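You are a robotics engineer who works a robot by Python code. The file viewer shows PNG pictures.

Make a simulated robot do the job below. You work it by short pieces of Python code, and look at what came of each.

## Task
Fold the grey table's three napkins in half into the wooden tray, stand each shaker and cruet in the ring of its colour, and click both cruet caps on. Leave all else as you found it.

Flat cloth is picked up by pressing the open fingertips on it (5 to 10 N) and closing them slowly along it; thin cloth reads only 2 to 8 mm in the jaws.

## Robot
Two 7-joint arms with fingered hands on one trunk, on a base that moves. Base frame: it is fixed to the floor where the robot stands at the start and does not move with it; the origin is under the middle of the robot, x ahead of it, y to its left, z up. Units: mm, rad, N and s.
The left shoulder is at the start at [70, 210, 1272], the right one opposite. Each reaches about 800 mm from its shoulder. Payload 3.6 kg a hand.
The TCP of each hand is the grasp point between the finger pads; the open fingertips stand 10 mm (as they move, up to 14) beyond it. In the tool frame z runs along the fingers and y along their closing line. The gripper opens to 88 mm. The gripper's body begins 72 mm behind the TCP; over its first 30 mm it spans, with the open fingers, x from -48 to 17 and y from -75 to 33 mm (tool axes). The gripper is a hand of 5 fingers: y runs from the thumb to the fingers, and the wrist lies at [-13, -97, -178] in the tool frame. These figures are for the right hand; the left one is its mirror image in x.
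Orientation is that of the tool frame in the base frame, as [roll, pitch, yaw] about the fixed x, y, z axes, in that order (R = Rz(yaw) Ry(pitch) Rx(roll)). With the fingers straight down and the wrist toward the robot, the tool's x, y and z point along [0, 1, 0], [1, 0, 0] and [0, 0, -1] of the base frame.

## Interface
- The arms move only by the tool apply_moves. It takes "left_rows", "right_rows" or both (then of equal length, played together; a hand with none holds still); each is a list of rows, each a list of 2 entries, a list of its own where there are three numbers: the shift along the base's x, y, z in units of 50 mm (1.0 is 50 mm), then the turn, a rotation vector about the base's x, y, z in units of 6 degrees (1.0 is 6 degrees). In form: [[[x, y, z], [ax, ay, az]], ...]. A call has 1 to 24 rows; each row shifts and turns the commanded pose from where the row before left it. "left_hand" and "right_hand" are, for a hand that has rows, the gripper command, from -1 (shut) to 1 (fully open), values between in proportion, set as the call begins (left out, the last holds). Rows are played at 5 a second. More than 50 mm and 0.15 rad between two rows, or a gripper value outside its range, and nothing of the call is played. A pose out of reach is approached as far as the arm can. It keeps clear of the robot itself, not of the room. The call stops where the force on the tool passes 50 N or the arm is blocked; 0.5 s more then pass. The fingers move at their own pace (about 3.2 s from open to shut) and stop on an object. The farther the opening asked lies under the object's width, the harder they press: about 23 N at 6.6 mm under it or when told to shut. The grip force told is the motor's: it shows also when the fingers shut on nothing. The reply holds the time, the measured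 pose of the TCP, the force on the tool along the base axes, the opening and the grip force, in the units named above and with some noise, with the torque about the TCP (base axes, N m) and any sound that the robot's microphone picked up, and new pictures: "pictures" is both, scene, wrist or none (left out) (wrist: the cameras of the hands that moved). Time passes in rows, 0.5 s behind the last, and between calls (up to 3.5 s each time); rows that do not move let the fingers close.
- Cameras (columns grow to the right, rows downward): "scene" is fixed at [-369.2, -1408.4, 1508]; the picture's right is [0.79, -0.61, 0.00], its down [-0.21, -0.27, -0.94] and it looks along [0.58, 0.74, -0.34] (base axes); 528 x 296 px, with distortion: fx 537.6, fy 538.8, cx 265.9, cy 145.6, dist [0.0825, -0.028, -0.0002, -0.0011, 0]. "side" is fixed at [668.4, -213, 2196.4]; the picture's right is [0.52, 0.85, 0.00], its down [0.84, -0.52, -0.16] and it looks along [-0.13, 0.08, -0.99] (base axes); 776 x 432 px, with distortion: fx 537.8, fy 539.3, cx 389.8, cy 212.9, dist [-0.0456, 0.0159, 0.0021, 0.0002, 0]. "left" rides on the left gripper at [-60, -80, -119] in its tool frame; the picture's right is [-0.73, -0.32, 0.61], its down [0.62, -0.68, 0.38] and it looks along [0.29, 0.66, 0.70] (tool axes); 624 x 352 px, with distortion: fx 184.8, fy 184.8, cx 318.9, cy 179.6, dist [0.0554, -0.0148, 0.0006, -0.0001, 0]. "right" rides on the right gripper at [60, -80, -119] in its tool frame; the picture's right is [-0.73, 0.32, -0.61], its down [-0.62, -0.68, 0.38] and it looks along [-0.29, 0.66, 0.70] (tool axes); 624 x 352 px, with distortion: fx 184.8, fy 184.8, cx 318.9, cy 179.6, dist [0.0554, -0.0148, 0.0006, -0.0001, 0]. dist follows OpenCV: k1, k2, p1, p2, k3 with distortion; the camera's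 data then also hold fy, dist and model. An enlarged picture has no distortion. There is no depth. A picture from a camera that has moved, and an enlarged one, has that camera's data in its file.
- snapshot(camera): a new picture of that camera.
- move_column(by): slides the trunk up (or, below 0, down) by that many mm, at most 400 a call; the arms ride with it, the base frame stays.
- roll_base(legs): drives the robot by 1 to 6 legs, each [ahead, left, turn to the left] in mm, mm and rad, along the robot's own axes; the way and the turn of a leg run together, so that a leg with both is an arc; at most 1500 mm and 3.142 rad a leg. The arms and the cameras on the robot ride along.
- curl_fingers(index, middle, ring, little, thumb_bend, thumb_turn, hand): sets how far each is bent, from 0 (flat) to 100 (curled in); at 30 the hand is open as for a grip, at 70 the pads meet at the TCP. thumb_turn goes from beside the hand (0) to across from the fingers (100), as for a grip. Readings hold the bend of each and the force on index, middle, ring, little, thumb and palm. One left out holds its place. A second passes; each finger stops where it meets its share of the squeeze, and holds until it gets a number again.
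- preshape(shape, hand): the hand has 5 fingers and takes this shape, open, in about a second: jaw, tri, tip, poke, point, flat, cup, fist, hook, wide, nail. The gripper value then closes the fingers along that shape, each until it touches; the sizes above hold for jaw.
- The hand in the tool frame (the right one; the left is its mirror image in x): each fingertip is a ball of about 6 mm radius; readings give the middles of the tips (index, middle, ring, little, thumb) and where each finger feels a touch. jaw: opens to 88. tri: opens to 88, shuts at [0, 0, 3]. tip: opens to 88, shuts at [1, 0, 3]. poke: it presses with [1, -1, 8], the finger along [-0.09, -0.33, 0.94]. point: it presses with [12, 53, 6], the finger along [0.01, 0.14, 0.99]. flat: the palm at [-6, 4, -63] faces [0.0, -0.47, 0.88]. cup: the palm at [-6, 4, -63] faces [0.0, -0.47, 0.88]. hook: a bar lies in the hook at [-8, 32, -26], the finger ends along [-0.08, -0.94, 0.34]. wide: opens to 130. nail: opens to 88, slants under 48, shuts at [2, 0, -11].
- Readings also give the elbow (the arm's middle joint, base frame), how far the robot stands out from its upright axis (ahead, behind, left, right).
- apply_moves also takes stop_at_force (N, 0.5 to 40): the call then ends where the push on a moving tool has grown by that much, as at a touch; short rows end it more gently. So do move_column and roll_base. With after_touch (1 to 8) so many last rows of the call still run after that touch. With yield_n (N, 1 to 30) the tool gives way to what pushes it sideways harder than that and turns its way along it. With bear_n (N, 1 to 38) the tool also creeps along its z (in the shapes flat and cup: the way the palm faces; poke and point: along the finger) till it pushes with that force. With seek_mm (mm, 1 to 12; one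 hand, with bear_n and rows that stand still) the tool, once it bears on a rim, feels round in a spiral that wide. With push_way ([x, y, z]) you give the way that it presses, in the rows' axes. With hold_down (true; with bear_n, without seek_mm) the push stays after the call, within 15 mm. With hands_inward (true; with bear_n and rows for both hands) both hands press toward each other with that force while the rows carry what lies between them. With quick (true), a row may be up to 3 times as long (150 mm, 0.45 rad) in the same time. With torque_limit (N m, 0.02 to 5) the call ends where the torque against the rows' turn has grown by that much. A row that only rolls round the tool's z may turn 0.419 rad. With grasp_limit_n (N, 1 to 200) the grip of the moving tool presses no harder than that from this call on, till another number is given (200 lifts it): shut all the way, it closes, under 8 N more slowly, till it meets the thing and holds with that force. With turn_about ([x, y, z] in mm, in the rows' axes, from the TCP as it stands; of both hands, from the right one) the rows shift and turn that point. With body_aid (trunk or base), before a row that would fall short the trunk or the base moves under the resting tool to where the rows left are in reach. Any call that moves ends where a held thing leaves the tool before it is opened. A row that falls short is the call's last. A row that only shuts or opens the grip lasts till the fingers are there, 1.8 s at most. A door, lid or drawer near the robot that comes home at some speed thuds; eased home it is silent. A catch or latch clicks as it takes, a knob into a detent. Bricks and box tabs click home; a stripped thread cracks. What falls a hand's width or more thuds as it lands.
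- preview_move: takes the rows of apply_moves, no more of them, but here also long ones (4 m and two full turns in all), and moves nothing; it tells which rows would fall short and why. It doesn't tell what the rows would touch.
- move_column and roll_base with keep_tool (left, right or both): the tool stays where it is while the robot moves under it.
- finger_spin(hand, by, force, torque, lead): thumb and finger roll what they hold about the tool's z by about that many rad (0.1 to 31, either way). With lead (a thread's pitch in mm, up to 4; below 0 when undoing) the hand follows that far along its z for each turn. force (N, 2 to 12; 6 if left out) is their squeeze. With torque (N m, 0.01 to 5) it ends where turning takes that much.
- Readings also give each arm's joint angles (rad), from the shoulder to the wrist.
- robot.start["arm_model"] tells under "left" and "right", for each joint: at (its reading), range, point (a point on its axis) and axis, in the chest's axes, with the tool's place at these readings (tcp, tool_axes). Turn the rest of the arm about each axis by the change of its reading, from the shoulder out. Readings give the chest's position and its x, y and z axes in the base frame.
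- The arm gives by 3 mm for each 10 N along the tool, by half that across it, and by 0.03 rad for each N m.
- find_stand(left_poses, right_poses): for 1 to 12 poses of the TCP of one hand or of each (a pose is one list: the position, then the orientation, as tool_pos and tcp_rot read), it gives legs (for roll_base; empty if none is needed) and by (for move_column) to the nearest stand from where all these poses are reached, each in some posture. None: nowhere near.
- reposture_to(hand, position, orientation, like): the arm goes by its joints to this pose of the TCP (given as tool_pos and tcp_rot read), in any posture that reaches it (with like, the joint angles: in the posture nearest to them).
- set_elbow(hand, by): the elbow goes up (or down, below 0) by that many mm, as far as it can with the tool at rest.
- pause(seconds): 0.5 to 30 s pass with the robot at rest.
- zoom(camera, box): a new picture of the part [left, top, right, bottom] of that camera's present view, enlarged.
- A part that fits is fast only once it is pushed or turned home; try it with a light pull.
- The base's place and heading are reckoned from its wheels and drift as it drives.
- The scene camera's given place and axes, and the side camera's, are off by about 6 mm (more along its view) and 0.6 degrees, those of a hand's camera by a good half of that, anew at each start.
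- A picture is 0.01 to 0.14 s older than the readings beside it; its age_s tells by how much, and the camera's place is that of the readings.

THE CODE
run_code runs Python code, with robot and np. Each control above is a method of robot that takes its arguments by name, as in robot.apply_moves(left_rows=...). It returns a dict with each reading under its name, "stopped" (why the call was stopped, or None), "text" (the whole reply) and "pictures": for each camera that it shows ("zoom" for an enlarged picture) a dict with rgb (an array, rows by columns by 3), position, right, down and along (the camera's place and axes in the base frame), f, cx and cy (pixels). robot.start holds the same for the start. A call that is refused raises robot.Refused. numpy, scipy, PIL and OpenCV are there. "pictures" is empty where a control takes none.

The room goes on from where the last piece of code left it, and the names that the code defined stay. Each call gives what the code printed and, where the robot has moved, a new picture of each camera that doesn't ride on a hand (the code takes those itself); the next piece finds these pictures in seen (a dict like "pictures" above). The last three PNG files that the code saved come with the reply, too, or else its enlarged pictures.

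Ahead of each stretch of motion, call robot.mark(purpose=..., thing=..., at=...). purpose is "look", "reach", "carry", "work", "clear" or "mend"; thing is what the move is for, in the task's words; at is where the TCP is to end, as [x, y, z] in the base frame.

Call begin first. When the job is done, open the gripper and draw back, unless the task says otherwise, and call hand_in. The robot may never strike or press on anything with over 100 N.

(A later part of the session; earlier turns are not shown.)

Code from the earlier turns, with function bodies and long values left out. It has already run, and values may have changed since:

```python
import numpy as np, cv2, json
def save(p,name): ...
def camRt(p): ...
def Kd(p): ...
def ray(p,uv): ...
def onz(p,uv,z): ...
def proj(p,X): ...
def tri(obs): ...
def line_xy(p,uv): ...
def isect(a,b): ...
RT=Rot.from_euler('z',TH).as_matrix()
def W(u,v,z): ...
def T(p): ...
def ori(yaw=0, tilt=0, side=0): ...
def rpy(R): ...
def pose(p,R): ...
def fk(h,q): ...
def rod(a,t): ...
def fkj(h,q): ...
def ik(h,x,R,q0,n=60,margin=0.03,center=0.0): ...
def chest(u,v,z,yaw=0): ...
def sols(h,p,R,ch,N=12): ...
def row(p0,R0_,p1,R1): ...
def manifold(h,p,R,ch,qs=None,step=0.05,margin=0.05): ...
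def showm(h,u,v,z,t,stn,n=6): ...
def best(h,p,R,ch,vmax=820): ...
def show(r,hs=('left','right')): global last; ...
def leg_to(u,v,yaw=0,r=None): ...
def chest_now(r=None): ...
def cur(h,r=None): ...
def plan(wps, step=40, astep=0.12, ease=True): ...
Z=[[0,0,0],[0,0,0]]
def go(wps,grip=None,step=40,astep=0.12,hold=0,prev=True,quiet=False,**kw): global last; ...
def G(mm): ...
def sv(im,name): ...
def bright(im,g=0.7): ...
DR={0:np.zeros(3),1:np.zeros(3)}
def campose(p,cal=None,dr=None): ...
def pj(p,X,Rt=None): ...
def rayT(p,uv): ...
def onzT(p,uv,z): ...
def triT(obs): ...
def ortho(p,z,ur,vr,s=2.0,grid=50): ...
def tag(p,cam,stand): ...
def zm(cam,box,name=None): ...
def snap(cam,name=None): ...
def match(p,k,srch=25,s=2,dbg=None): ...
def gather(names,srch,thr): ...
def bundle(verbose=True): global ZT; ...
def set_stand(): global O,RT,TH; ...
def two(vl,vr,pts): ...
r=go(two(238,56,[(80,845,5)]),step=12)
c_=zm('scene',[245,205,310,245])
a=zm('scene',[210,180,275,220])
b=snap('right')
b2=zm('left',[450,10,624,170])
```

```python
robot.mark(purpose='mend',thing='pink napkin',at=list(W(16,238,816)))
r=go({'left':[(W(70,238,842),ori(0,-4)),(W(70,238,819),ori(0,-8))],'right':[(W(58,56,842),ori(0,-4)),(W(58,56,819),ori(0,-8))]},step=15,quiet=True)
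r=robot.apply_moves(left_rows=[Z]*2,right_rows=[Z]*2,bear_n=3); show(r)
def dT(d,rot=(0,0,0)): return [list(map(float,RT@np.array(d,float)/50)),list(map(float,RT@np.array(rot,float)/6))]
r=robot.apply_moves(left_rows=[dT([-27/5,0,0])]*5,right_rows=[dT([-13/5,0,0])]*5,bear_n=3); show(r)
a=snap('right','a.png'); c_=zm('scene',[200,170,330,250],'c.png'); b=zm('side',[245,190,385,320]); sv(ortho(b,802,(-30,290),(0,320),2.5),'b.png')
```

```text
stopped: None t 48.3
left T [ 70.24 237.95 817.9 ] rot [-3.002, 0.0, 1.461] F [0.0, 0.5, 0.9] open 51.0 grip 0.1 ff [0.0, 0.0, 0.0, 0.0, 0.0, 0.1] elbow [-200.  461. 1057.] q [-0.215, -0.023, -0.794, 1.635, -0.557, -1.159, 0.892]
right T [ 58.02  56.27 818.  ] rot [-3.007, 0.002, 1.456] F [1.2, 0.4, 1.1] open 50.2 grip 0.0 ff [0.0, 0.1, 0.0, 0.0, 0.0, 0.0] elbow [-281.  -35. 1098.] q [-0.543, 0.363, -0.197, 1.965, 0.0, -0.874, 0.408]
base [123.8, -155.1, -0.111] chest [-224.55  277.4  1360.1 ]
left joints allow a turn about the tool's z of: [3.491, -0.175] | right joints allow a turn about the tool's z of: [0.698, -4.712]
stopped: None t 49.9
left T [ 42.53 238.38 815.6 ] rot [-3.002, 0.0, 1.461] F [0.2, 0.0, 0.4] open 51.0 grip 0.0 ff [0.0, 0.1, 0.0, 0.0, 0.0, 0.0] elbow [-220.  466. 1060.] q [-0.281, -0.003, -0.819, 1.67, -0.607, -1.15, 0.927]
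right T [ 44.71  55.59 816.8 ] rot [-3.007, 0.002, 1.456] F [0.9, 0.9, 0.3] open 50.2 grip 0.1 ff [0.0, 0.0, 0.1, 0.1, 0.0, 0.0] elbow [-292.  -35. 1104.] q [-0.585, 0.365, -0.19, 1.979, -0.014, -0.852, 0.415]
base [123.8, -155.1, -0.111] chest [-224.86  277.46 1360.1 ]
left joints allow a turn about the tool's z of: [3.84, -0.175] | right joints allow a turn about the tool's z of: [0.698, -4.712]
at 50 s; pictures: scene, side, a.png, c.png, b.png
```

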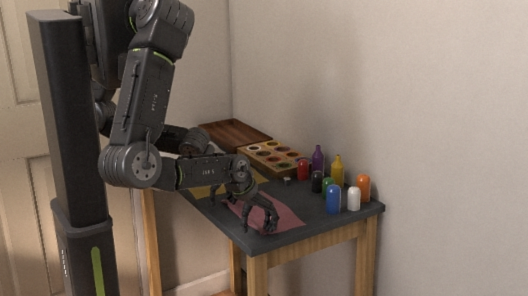

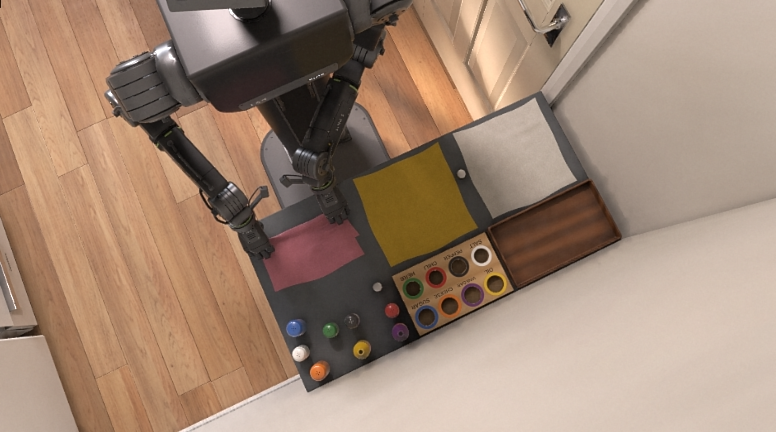

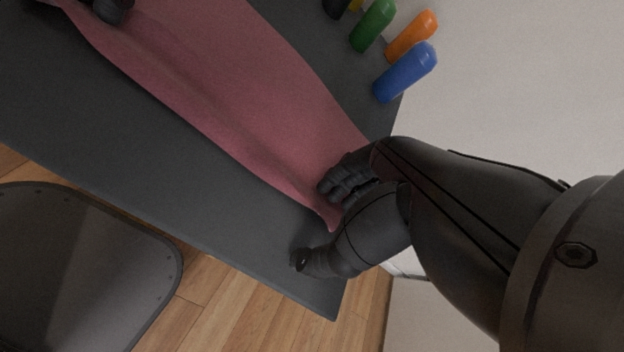

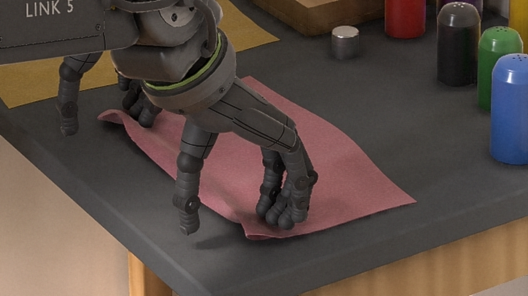

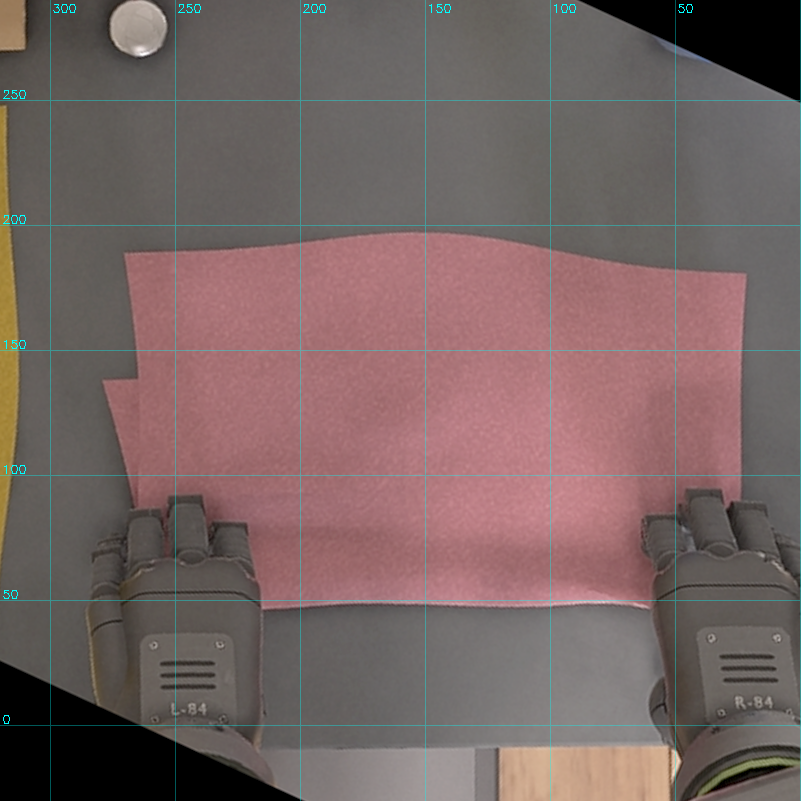

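```python
r=go({'left':[(W(46,238,823),ori(0,-8)),(W(64,238,822),ori(0,-8)),(W(64,238,814),ori(0,-8))],'right':[(W(46,56,823),ori(0,-8)),(W(54,56,822),ori(0,-8)),(W(54,56,814),ori(0,-8))]},step=8,quiet=True)
r=robot.apply_moves(left_rows=[Z]*4,right_rows=[Z]*4,bear_n=4); show(r)
r=robot.apply_moves(left_rows=[dT([-32/6,0,0])]*6,right_rows=[dT([-17/6,0,0])]*6,bear_n=4); show(r)
a=snap('right','a.png'); c_=zm('scene',[200,170,330,250],'c.png'); b=zm('side',[245,190,385,320]); sv(ortho(b,802,(-30,290),(0,320),2.5),'b.png')
```

```text
stopped: None t 53.2
left T [ 63.62 237.82 815.  ] rot [-3.007, 0.0, 1.459] F [-0.1, -0.3, 3.2] open 50.2 grip 0.1 ff [0.0, 0.1, 0.0, 0.0, 0.0, 0.0] elbow [-206.  461. 1058.] q [-0.234, -0.024, -0.794, 1.634, -0.578, -1.143, 0.901]
right T [ 53.97  56.53 815.  ] rot [-3.004, -0.003, 1.466] F [0.5, 1.0, 5.0] open 50.2 grip 0.1 ff [0.0, 0.1, 0.0, 0.0, 0.0, 0.0] elbow [-282.  -37. 1100.] q [-0.548, 0.37, -0.201, 1.957, 0.012, -0.86, 0.403]
base [123.8, -155.1, -0.111] chest [-225.19  277.73 1360.1 ]
left joints allow a turn about the tool's z of: [3.491, -0.175] | right joints allow a turn about the tool's z of: [0.698, -4.712]
stopped: None t 55.1
left T [ 32.19 238.13 815.8 ] rot [-3.004, 0.0, 1.461] F [0.2, 0.4, 0.5] open 50.6 grip 0.1 ff [0.0, 0.1, 0.1, 0.1, 0.0, 0.0] elbow [-230.  467. 1062.] q [-0.311, -0.003, -0.822, 1.684, -0.632, -1.145, 0.932]
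right T [ 37.08  56.35 815.6 ] rot [-3.0, -0.003, 1.466] F [0.7, 0.8, 1.3] open 49.5 grip 0.0 ff [0.0, 0.0, 0.0, 0.0, 0.0, 0.1] elbow [-296.  -37. 1107.] q [-0.604, 0.37, -0.19, 1.984, -0.007, -0.841, 0.412]
base [123.8, -155.1, -0.111] chest [-224.86  277.46 1360.1 ]
left joints allow a turn about the tool's z of: [3.84, -0.175] | right joints allow a turn about the tool's z of: [0.698, -4.887]
at 55 s; pictures: scene, side, a.png, c.png, b.png
```

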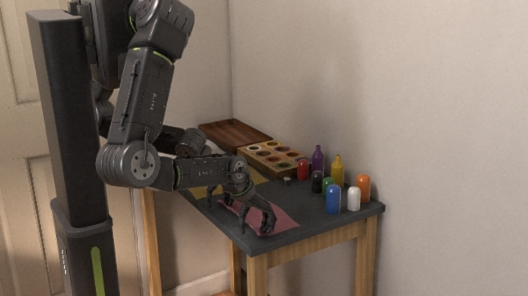

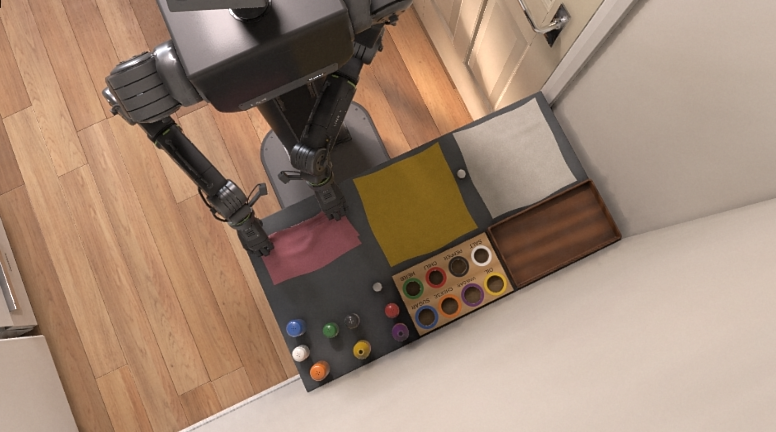

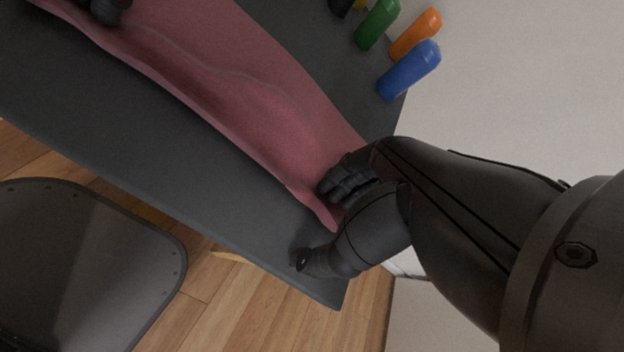

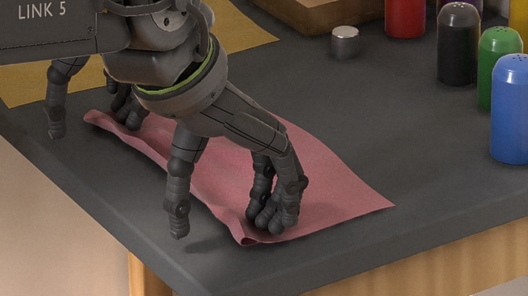

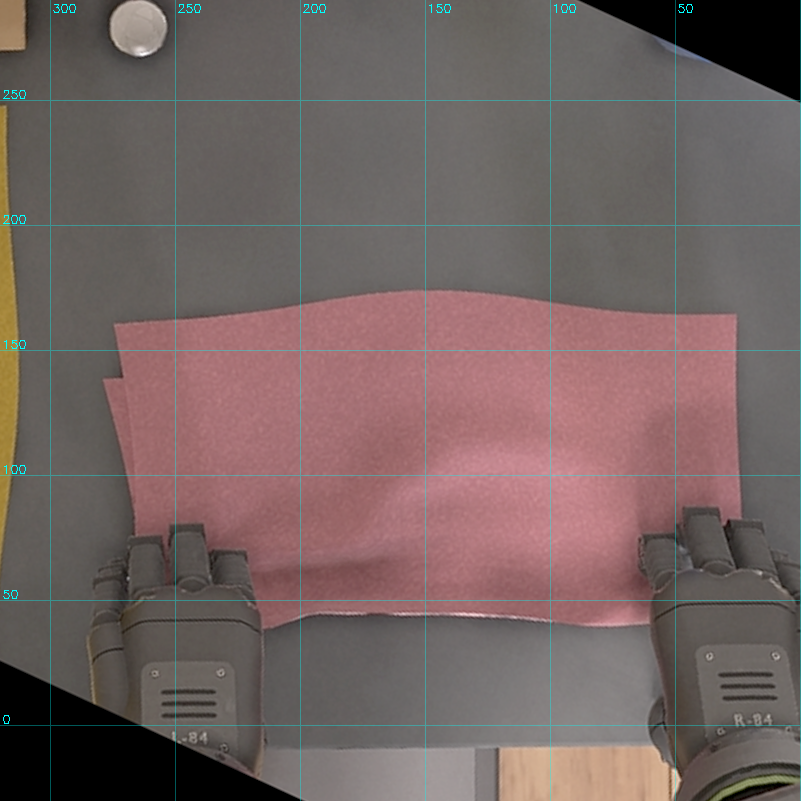

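```python
r=robot.apply_moves(left_rows=[Z]*2+[dT([-21/5,0,0])]*5,right_rows=[Z]*2+[dT([-10/5,0,0])]*5,bear_n=4); show(r)
a=snap('right'); a2=snap('left'); sv(np.vstack([bright(a['rgb']),bright(a2['rgb'])]),'a.png'); c_=zm('scene',[200,180,310,245]); sv(cv2.resize(bright(c_['rgb']),None,fx=1.8,fy=1.8,interpolation=cv2.INTER_CUBIC),'c.png'); b=zm('side',[245,190,385,320]); sv(ortho(b,802,(-30,290),(0,320),2.5),'b.png')
```

```text
stopped: None t 57.3
left T [ 11.05 238.19 816.2 ] rot [-3.005, 0.0, 1.461] F [0.7, 0.4, 2.3] open 51.5 grip 0.0 ff [0.0, 0.0, 0.0, 0.1, 0.0, 0.0] elbow [-245.  470. 1066.] q [-0.363, 0.01, -0.843, 1.709, -0.677, -1.138, 0.962]
right T [ 27.48  56.79 815.3 ] rot [-3.002, -0.002, 1.466] F [1.9, 0.6, 3.2] open 50.2 grip 0.1 ff [0.0, 0.1, 0.0, 0.0, 0.1, 0.1] elbow [-304.  -36. 1111.] q [-0.635, 0.367, -0.187, 1.997, -0.021, -0.822, 0.415]
base [123.8, -155.1, -0.111] chest [-224.99  277.75 1360.1 ]
left joints allow a turn about the tool's z of: [4.014, -0.175] | right joints allow a turn about the tool's z of: [0.524, -4.887]
at 57 s; pictures: scene, side, a.png, c.png, b.png
```

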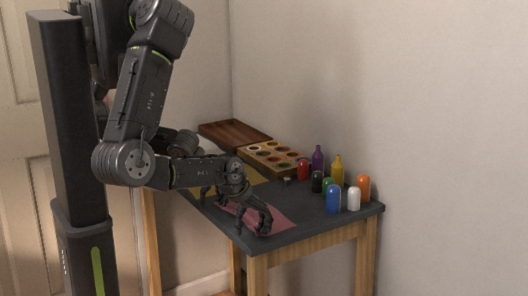

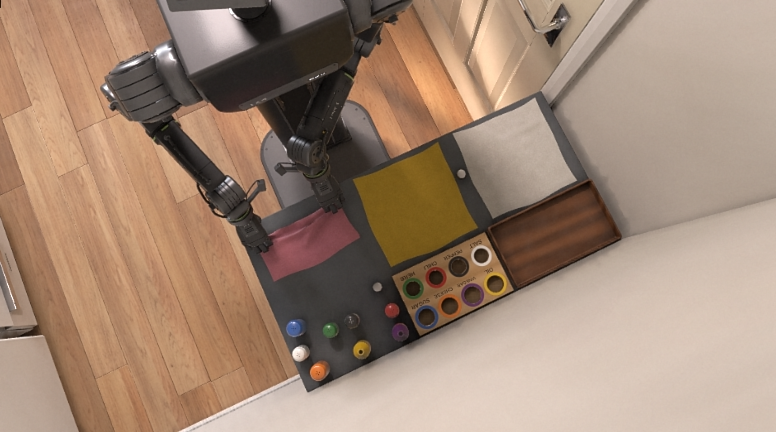

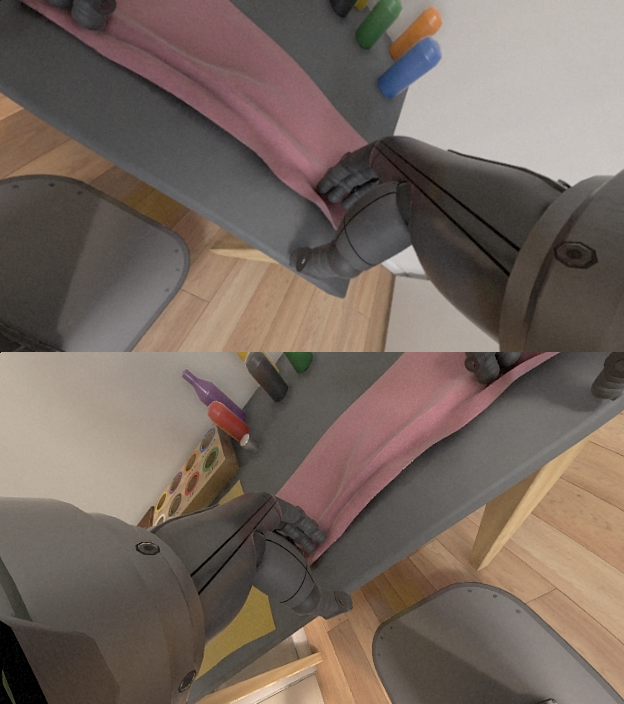

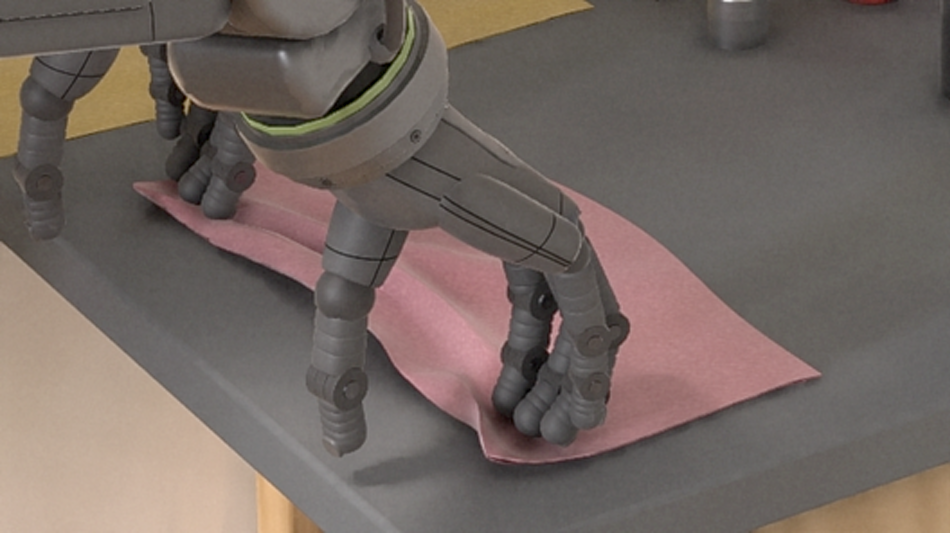

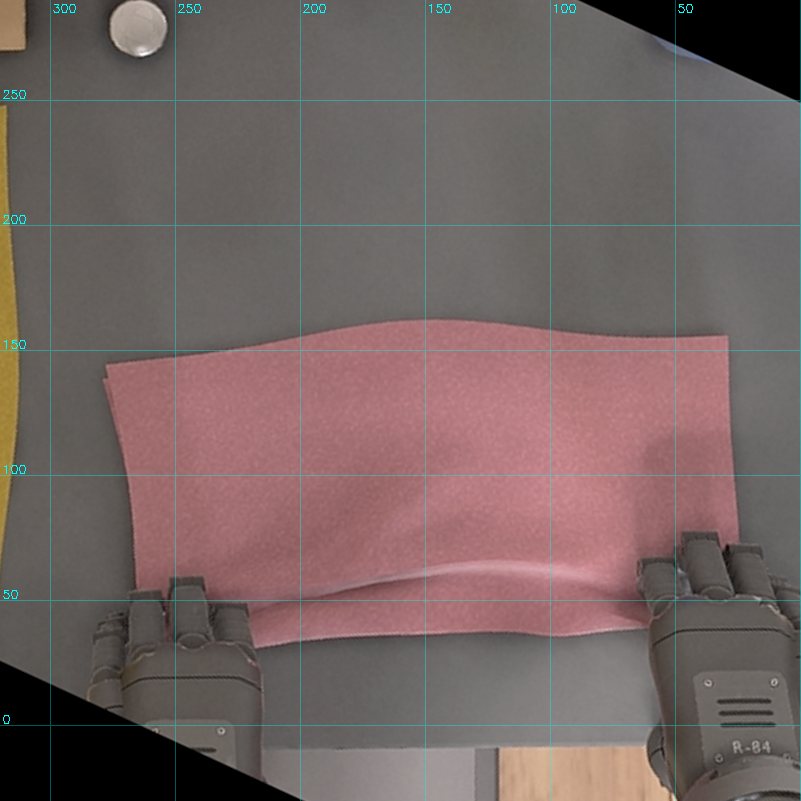

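```python
def rows_between(h,p1,R1,n,p0=None,R0_=None):
    a,b=cur(h); p0=a if p0 is None else p0; R0_=b if R0_ is None else R0_
    rr=row(p0,R0_,p1,R1); return [[[x/n for x in rr[0]],[x/n for x in rr[1]]]]*n
robot.mark(purpose='work',thing='pink napkin',at=list(W(36,238,811)))
r=robot.apply_moves(left_rows=rows_between('left',W(36,238,811.3),ori(0,1),8)+[Z]*4,right_rows=rows_between('right',W(52,56.5,811.3),ori(0,1),8)+[Z]*4,left_hand=-1,right_hand=-1); show(r)
print(r['left_fingertips'],r['right_fingertips'])
a=zm('right',[0,0,400,300]); a2=zm('left',[224,0,624,300]); sv(np.vstack([bright(a['rgb']),bright(a2['rgb'])]),'a.png'); c_=zm('scene',[200,180,310,245]); sv(cv2.resize(bright(c_['rgb']),None,fx=1.8,fy=1.8,interpolation=cv2.INTER_CUBIC),'c.png'); b=zm('side',[245,190,385,320]); sv(ortho(b,802,(-30,290),(0,320),2.5),'b.png')
```

```text
stopped: None t 60.4
left T [ 35.55 237.8  810.9 ] rot [3.128, 0.004, 1.461] F [-0.7, -0.7, 0.6] open 0.0 grip 23.7 ff [0.1, 0.0, 0.0, 0.0, 0.1, 0.0] elbow [-239.  473. 1064.] q [-0.342, 0.019, -0.853, 1.639, -0.829, -1.021, 1.093]
right T [ 50.83  55.77 811.7 ] rot [3.128, 0.003, 1.459] F [-0.8, -0.2, 2.0] open 0.0 grip 22.8 ff [0.0, 0.0, 0.1, 0.1, 0.0, 0.0] elbow [-308.  -21. 1107.] q [-0.637, 0.311, -0.161, 1.934, -0.124, -0.63, 0.436]
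base [123.8, -155.1, -0.111] chest [-225.38  277.61 1360.1 ]
left joints allow a turn about the tool's z of: [4.014, -0.175] | right joints allow a turn about the tool's z of: [0.349, -1.047]
[[-4.6, 1.3, 2.8], [10.6, -3.4, 3.1], [23.1, -0.7, 1.9], [35.0, -0.1, -9.9], [0.9, 0.6, 1.2]] [[6.0, 2.2, 3.6], [-7.7, 2.0, 4.5], [-23.5, -1.7, 0.1], [-35.1, 1.2, -9.5], [0.4, -3.6, 1.9]]
at 62 s; pictures: scene, side, a.png, c.png, b.png
```

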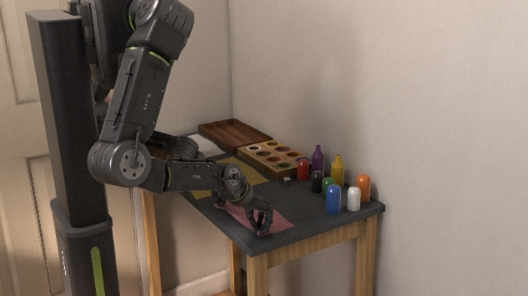

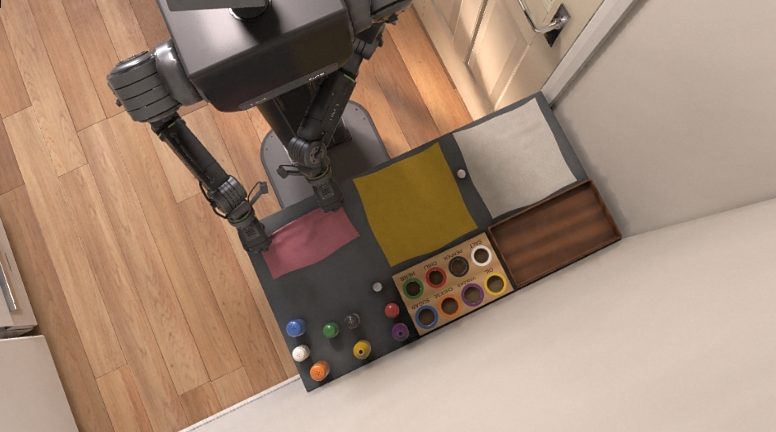

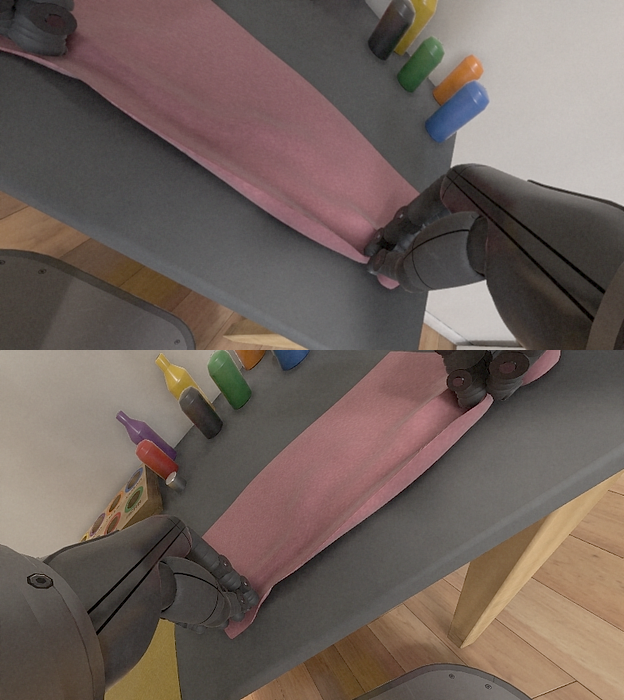

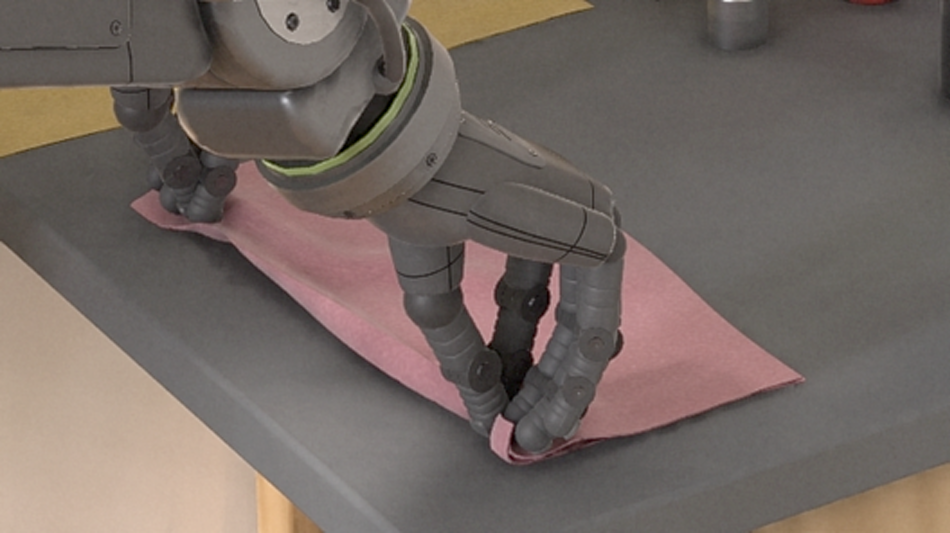

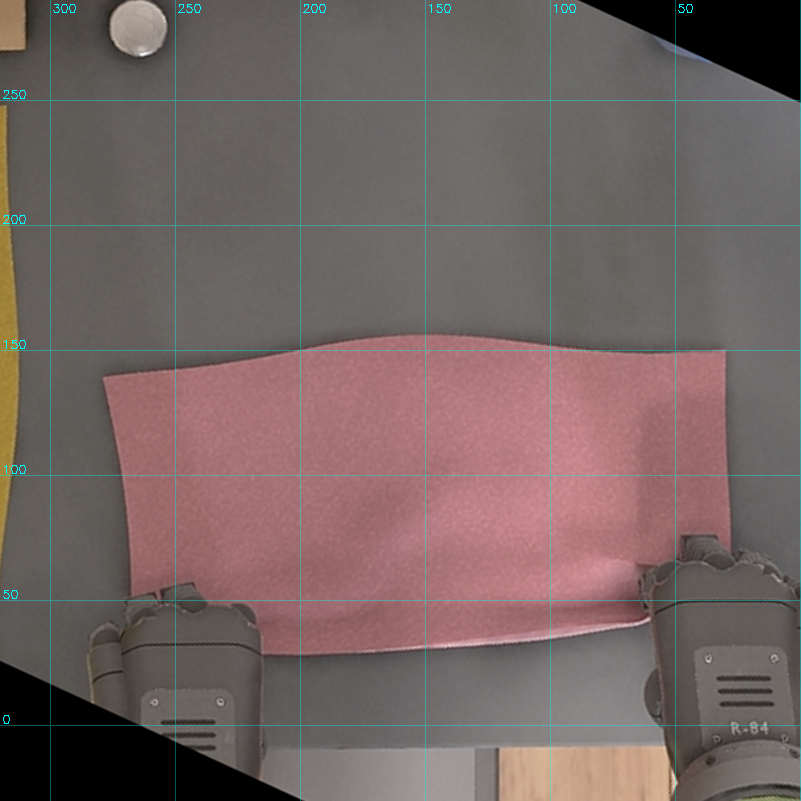

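```python
robot.mark(purpose='mend',thing='pink napkin',at=list(W(24,238,811)))
r=go({'left':[(W(35,238,822),ori(0,0))]},step=12,quiet=True)
r=go({'left':[(W(23,238,824),ori(0,0))]},grip=G(40),hold=4,quiet=True)
r=go({'left':[(W(23,238,812),ori(0,-1))]},step=8,quiet=True)
r=robot.apply_moves(left_rows=[Z]*4,bear_n=5); show(r,['left']); print(r['left_fingertips'])
a=zm('right',[0,0,150,110]); a2=zm('left',[260,150,420,290]); sv(np.vstack([bright(a['rgb']),bright(a2['rgb'])]),'a.png'); c_=zm('scene',[200,185,270,225]); sv(cv2.resize(bright(c_['rgb']),None,fx=1.8,fy=1.8,interpolation=cv2.INTER_CUBIC),'c.png')
```

```text
stopped: None t 66.7
left T [ 23.38 237.75 811.1 ] rot [-3.133, 0.004, 1.466] F [0.5, 0.4, 5.3] open 40.5 grip 0.1 ff [0.0, 0.0, 0.0, 0.0, 0.1, 0.0] elbow [-247.  472. 1067.] q [-0.368, 0.016, -0.853, 1.655, -0.827, -1.033, 1.082]
base [123.8, -155.1, -0.111] chest [-225.71  277.87 1360.2 ]
left joints allow a turn about the tool's z of: [4.014, -0.175]
[[-5.2, 26.2, 3.7], [9.3, 25.8, 2.7], [22.8, 26.6, -0.1], [35.0, 28.0, -10.4], [-0.2, -27.2, 3.0]]
at 67 s; pictures: scene, side, a.png, c.png
```

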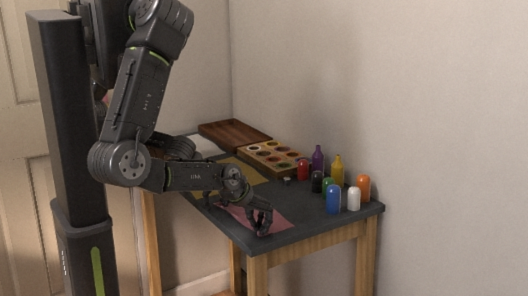

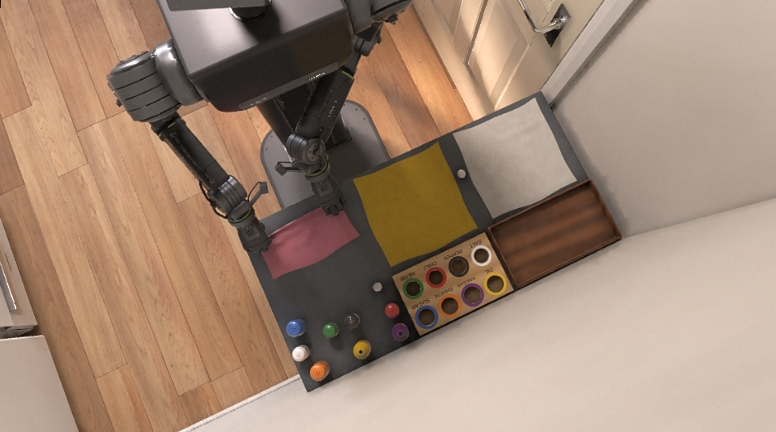

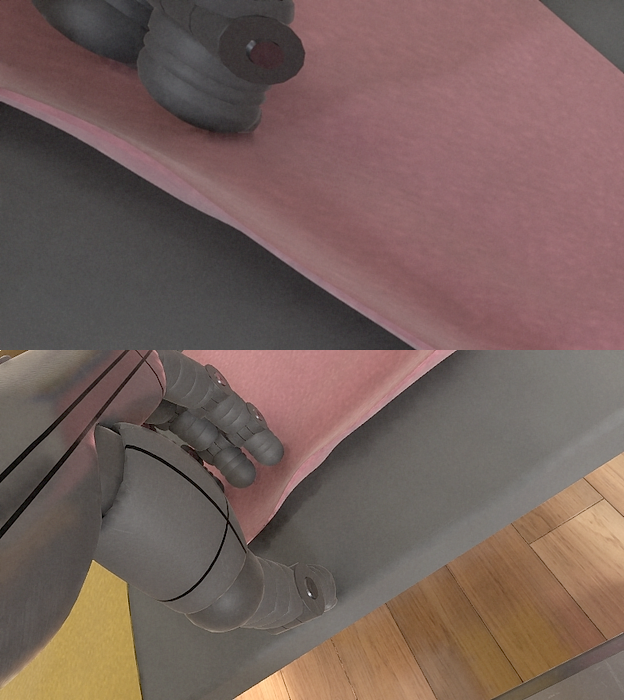

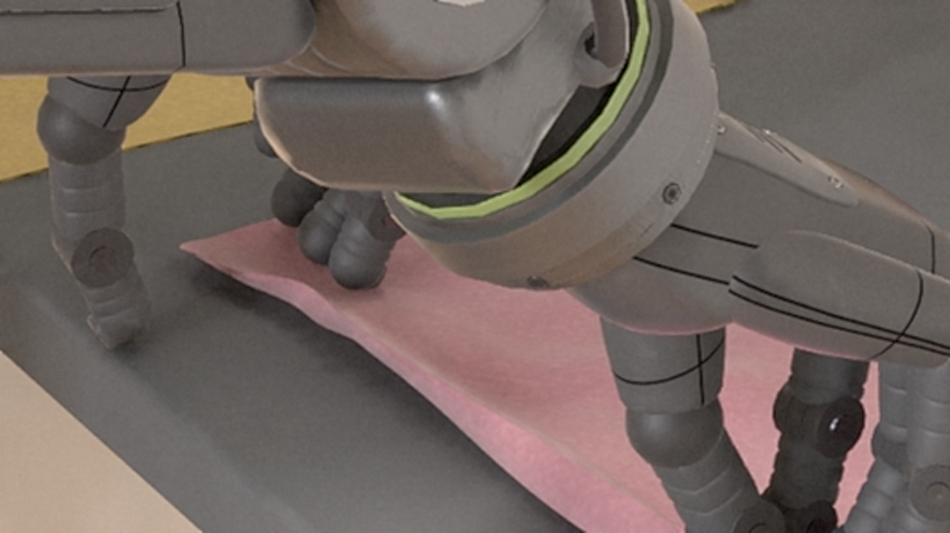

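```python
def curve_tri(p1,pts1,p2,pts2):
    # for each point of view 1, the nearest crossing with the polyline of view 2
    P2=np.concatenate([np.linspace(pts2[i],pts2[i+1],30) for i in range(len(pts2)-1)])
    for q in pts1:
        b_=min((triT([(p1,tuple(q)),(p2,tuple(w))]) for w in P2),key=lambda x:x[1][0]); print(b_[0],b_[1][0].round(2))
curve_tri(a,[(0,100),(60,130),(150,185),(240,232),(330,290)],c_,np.array([(180,246),(230,275),(290,300),(330,330),(360,343),(430,410),(520,480)])/1.8)
print(triT([(a2,(310,240)),(c_,(116/1.8,328/1.8))]))
```

```text
[ 27.51 237.54 806.28] 0.09
[ 28.93 231.64 806.56] 0.03
[ 29.37 219.85 807.84] 0.03
[ 33.35 212.28 804.47] 0.01
[ 32.79 196.8  807.28] 0.04
(array([ -3.52, 240.99, 803.75]), array([0.81, 0.81]))
at 67 s; pictures: none, as the robot has not moved
```

```python
r=go({'right':[(W(51,58.5,845),ori(0,3))],'left':[(W(23.4,238,809.6),ori(0,1.5))]},step=12)
a=zm('right',[0,0,170,150]); a2=zm('left',[260,150,420,290]); sv(np.vstack([bright(a['rgb']),bright(a2['rgb'])]),'a.png'); c_=zm('scene',[200,185,270,225]); sv(cv2.resize(bright(c_['rgb']),None,fx=1.8,fy=1.8,interpolation=cv2.INTER_CUBIC),'c.png')
```

```text
stopped: None t 68.2
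right T [ 51.23  58.53 844.3 ] rot [3.089, 0.004, 1.459] F [-0.6, 0.1, -0.6] open 0.0 grip 23.3 ff [0.1, 0.0, 0.0, 0.0, 0.1, 0.1] elbow [-321.  -22. 1116.] q [-0.691, 0.314, -0.141, 2.058, -0.134, -0.667, 0.435]
left T [ 23.49 237.66 810.3 ] rot [3.126, -0.007, 1.458] F [0.0, 1.1, 8.1] open 40.0 grip 0.0 ff [0.0, 0.1, 0.0, 0.0, 3.8, 0.0] elbow [-247.  472. 1067.] q [-0.37, 0.017, -0.862, 1.642, -0.866, -1.021, 1.103]
base [123.8, -155.1, -0.111] chest [-225.82  277.96 1360.1 ]
left joints allow a turn about the tool's z of: [4.014, -0.175] | right joints allow a turn about the tool's z of: [0.349, -1.222]
at 68 s; pictures: scene, side, a.png, c.png
```

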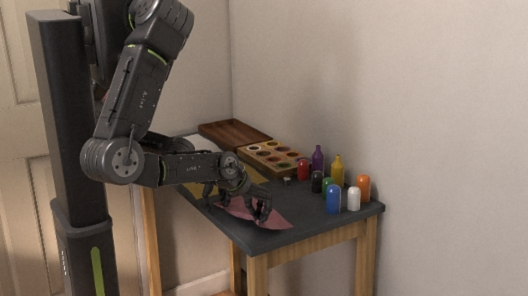

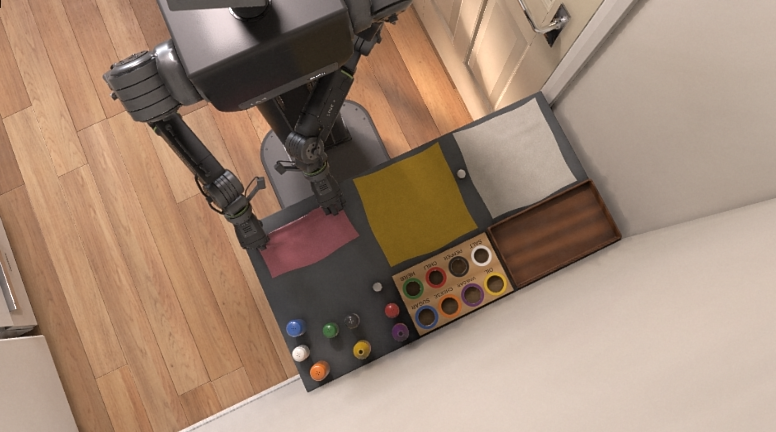

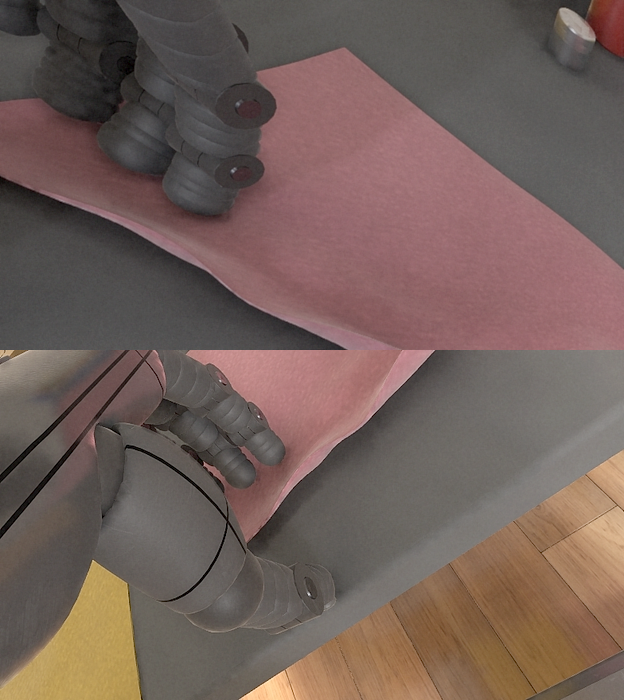

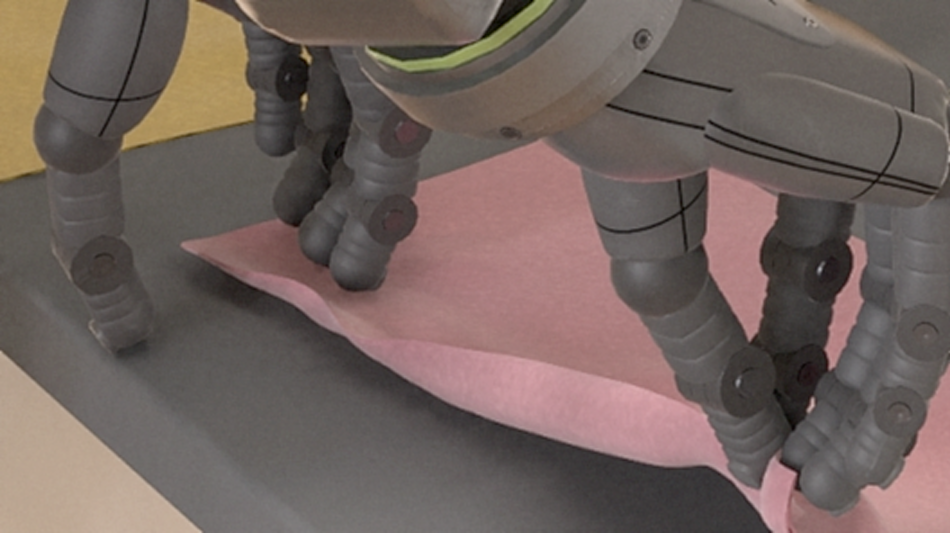

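```python
robot.mark(purpose='work',thing='pink napkin',at=list(W(38,238,810.5)))
r=robot.apply_moves(left_rows=rows_between('left',W(38,238,810.3),ori(0,3),6)+[Z]*4,left_hand=-1); show(r,['left'])
print(r['left_fingertips'])
a=zm('right',[0,0,170,150]); a2=zm('left',[260,150,420,290]); sv(np.vstack([bright(a['rgb']),bright(a2['rgb'])]),'a.png'); c_=zm('scene',[200,185,270,225]); sv(cv2.resize(bright(c_['rgb']),None,fx=1.8,fy=1.8,interpolation=cv2.INTER_CUBIC),'c.png')
```

```text
stopped: None t 70.9
left T [ 37.33 238.1  809.4 ] rot [3.089, 0.004, 1.452] F [-10.9, -2.9, 3.2] open 0.0 grip 23.3 ff [0.1, 0.0, 0.0, 0.0, 1.3, 0.0] elbow [-241.  474. 1065.] q [-0.349, 0.023, -0.855, 1.623, -0.881, -0.986, 1.126]
base [123.8, -155.1, -0.111] chest [-225.65  277.37 1360.1 ]
left joints allow a turn about the tool's z of: [4.189, -0.175]
[[-5.4, -4.5, 1.2], [8.3, -6.0, 0.7], [23.2, -2.2, 1.2], [34.7, 0.1, -10.3], [0.0, -14.5, 0.6]]
at 71 s; pictures: scene, side, a.png, c.png
```

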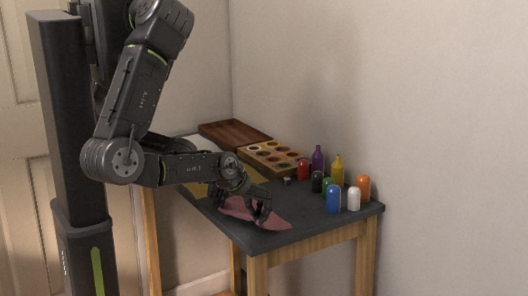

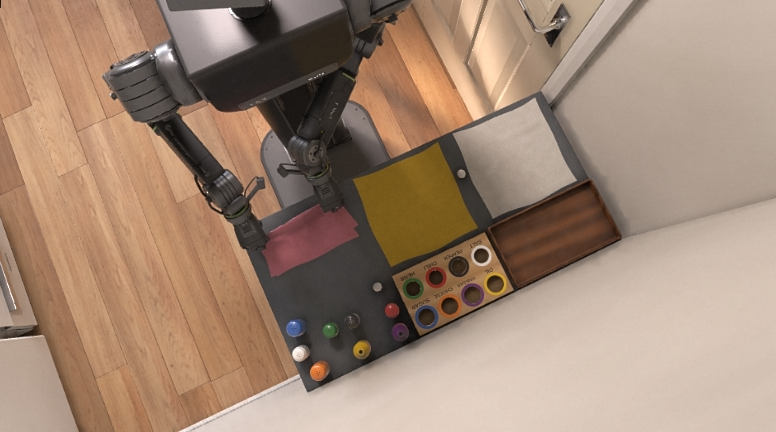

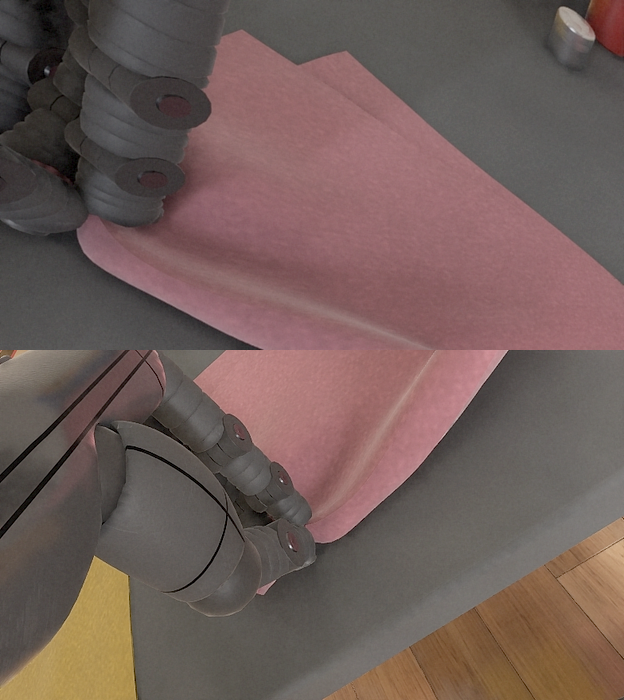

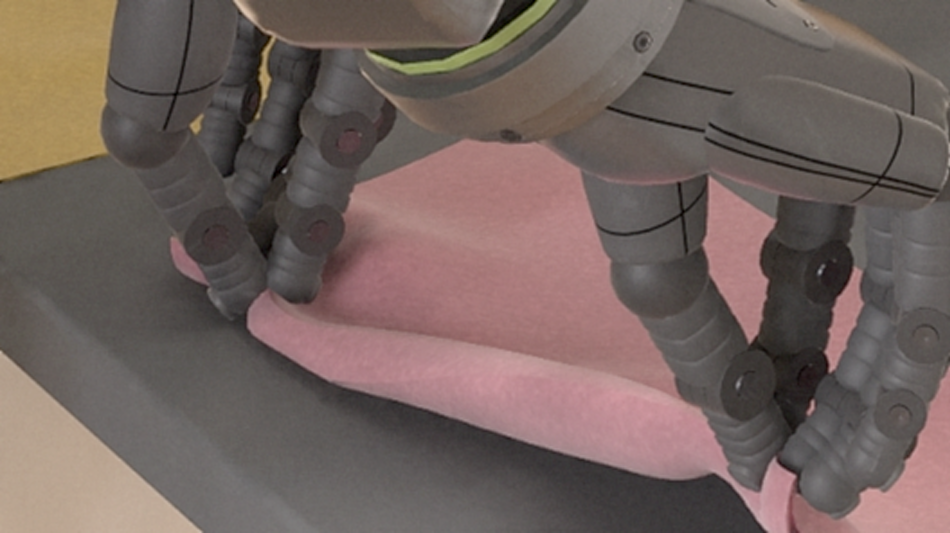

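```python
robot.mark(purpose='carry',thing='pink napkin',at=list(W(50,236,870)))
r=go({'left':[(W(37,238,818),ori(0,3)),(W(55,236,865),ori(0,8))],'right':[(W(51,58.5,848),ori(0,3)),(W(60,58,865),ori(0,8))]},step=[5,14])
print(r['left_fingertips'])
a=zm('right',[0,0,170,150]); a2=zm('left',[260,150,420,290]); sv(np.vstack([bright(a['rgb']),bright(a2['rgb'])]),'a.png'); c_=zm('scene',[200,160,320,245]); sv(cv2.resize(bright(c_['rgb']),None,fx=1.8,fy=1.8,interpolation=cv2.INTER_CUBIC),'c.png')
```

```text
stopped: None t 72.9
left T [ 55.87 236.04 863.4 ] rot [3.004, 0.002, 1.462] F [-1.1, -1.3, -0.8] open 0.0 grip 22.8 ff [0.0, 0.0, 0.1, 0.0, 0.1, 0.0] elbow [-248.  473. 1067.] q [-0.372, 0.021, -0.871, 1.787, -0.929, -1.056, 1.054]
right T [ 60.28  58.54 864.7 ] rot [3.002, 0.0, 1.452] F [-0.5, -0.3, -0.6] open 0.0 grip 22.7 ff [0.1, 0.0, 0.1, 0.1, 0.0, 0.1] elbow [-331.  -15. 1121.] q [-0.726, 0.29, -0.113, 2.107, -0.176, -0.6, 0.443]
base [123.8, -155.1, -0.111] chest [-225.18  277.63 1360.1 ]
left joints allow a turn about the tool's z of: [4.363, -0.175] | right joints allow a turn about the tool's z of: [0.349, -1.222]
[[-4.9, -2.6, 2.1], [8.8, -5.0, 2.1], [23.2, -2.2, 1.2], [34.7, 0.1, -10.3], [-1.6, -8.6, 0.0]]
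at 74 s; pictures: scene, side, a.png, c.png
```

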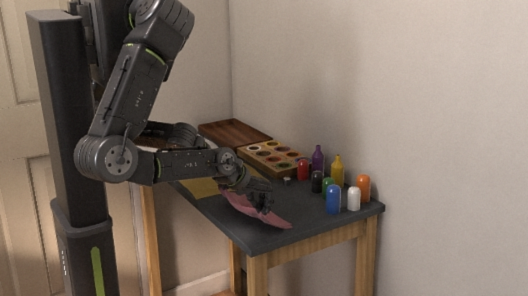

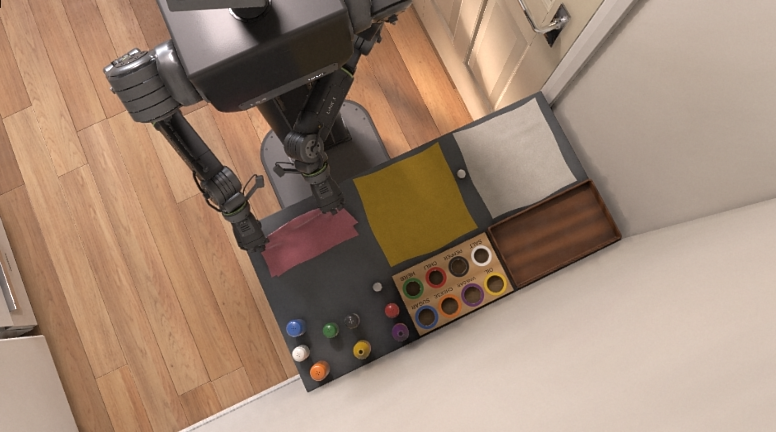

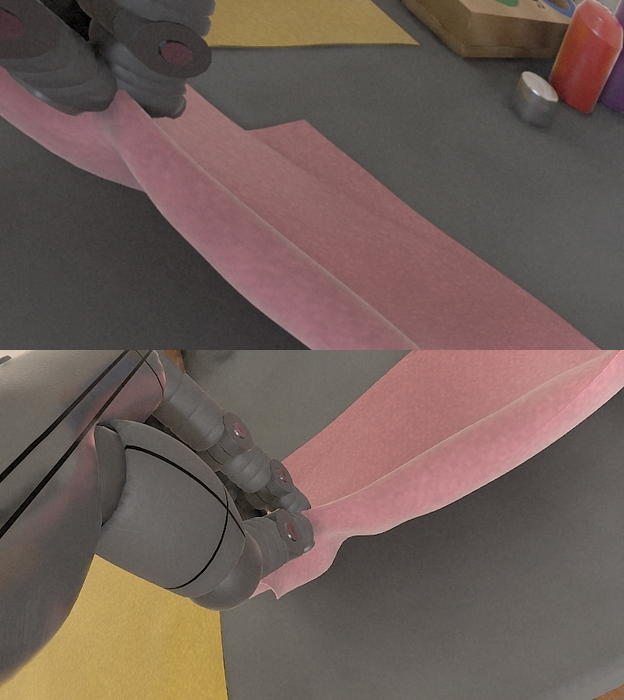

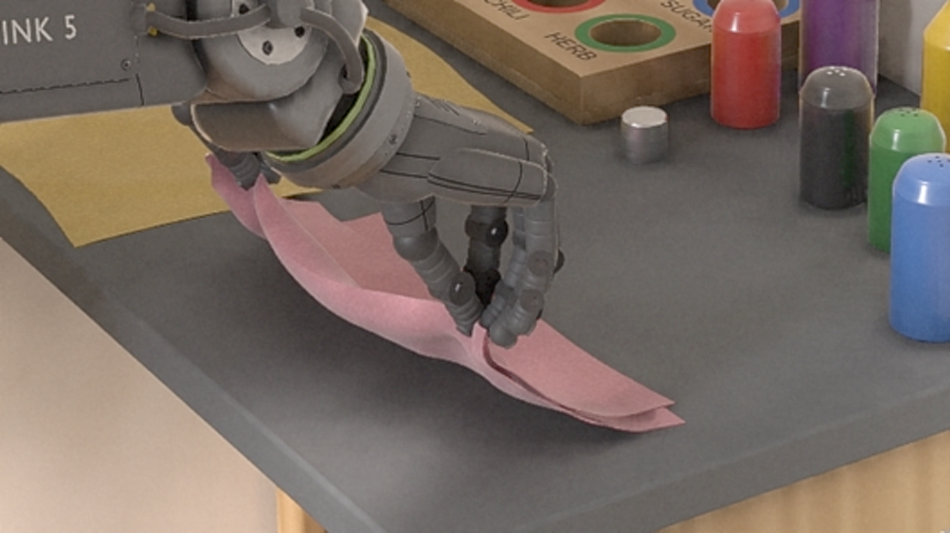

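```python
robot.mark(purpose='carry',thing='pink napkin',at=list(W(330,823,975)))
r=go(two(236,58.5,[(120,925,14),(160,975,22)]),step=30)
c_=zm('scene',[225,125,325,220]); sv(cv2.resize(bright(c_['rgb']),None,fx=1.8,fy=1.8,interpolation=cv2.INTER_CUBIC),'c.png')
if not r['stopped']:
    lg=leg_to(-200,560); print(lg)
    r=robot.roll_base(legs=[lg]); STAND=2; DR[2]=DR[1].copy(); show(r)
    a=snap('left','a.png'); b=snap('right','b.png')
```

```text
stopped: None t 76.4
left T [159.99 236.2  974.8 ] rot [2.752, -0.002, 1.462] F [-0.6, -2.3, -1.6] open 0.0 grip 22.5 ff [0.1, 0.0, 0.1, 0.1, 0.0, 0.1] elbow [-196.  459. 1056.] q [-0.201, -0.028, -0.848, 1.95, -0.934, -1.105, 0.883]
right T [160.34  58.24 975.  ] rot [2.758, -0.006, 1.462] F [-1.6, -1.7, -1.3] open 0.0 grip 23.2 ff [0.0, 0.0, 0.0, 0.0, 0.0, 0.1] elbow [-280.  -28. 1094.] q [-0.534, 0.328, -0.089, 2.285, -0.12, -0.719, 0.421]
base [123.8, -155.1, -0.111] chest [-224.35  277.42 1359.2 ]
left joints allow a turn about the tool's z of: [4.363, -0.175] | right joints allow a turn about the tool's z of: [0.524, -4.538]
[24.980099840907194, 280.73619829968555, -0.0001498402250721953]
stopped: None t 78.7
left T [187.74 519.52 975.2 ] rot [2.752, 0.003, 1.461] F [-0.2, -1.6, -1.5] open 0.0 grip 22.7 ff [0.0, 0.0, 0.0, 0.0, 0.1, 0.1] elbow [-168.  737. 1056.] q [-0.202, -0.028, -0.848, 1.95, -0.935, -1.107, 0.883]
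right T [188.73 341.13 975.9 ] rot [2.758, -0.002, 1.461] F [-1.3, -1.2, -1.3] open 0.0 grip 23.0 ff [0.0, 0.1, 0.0, 0.0, 0.0, 0.1] elbow [-252.  251. 1094.] q [-0.534, 0.33, -0.087, 2.283, -0.117, -0.719, 0.421]
base [182.3, 119.1, -0.114] chest [-195.91  563.54 1359.2 ]
at 79 s; pictures: scene, side, c.png, a.png, b.png
```

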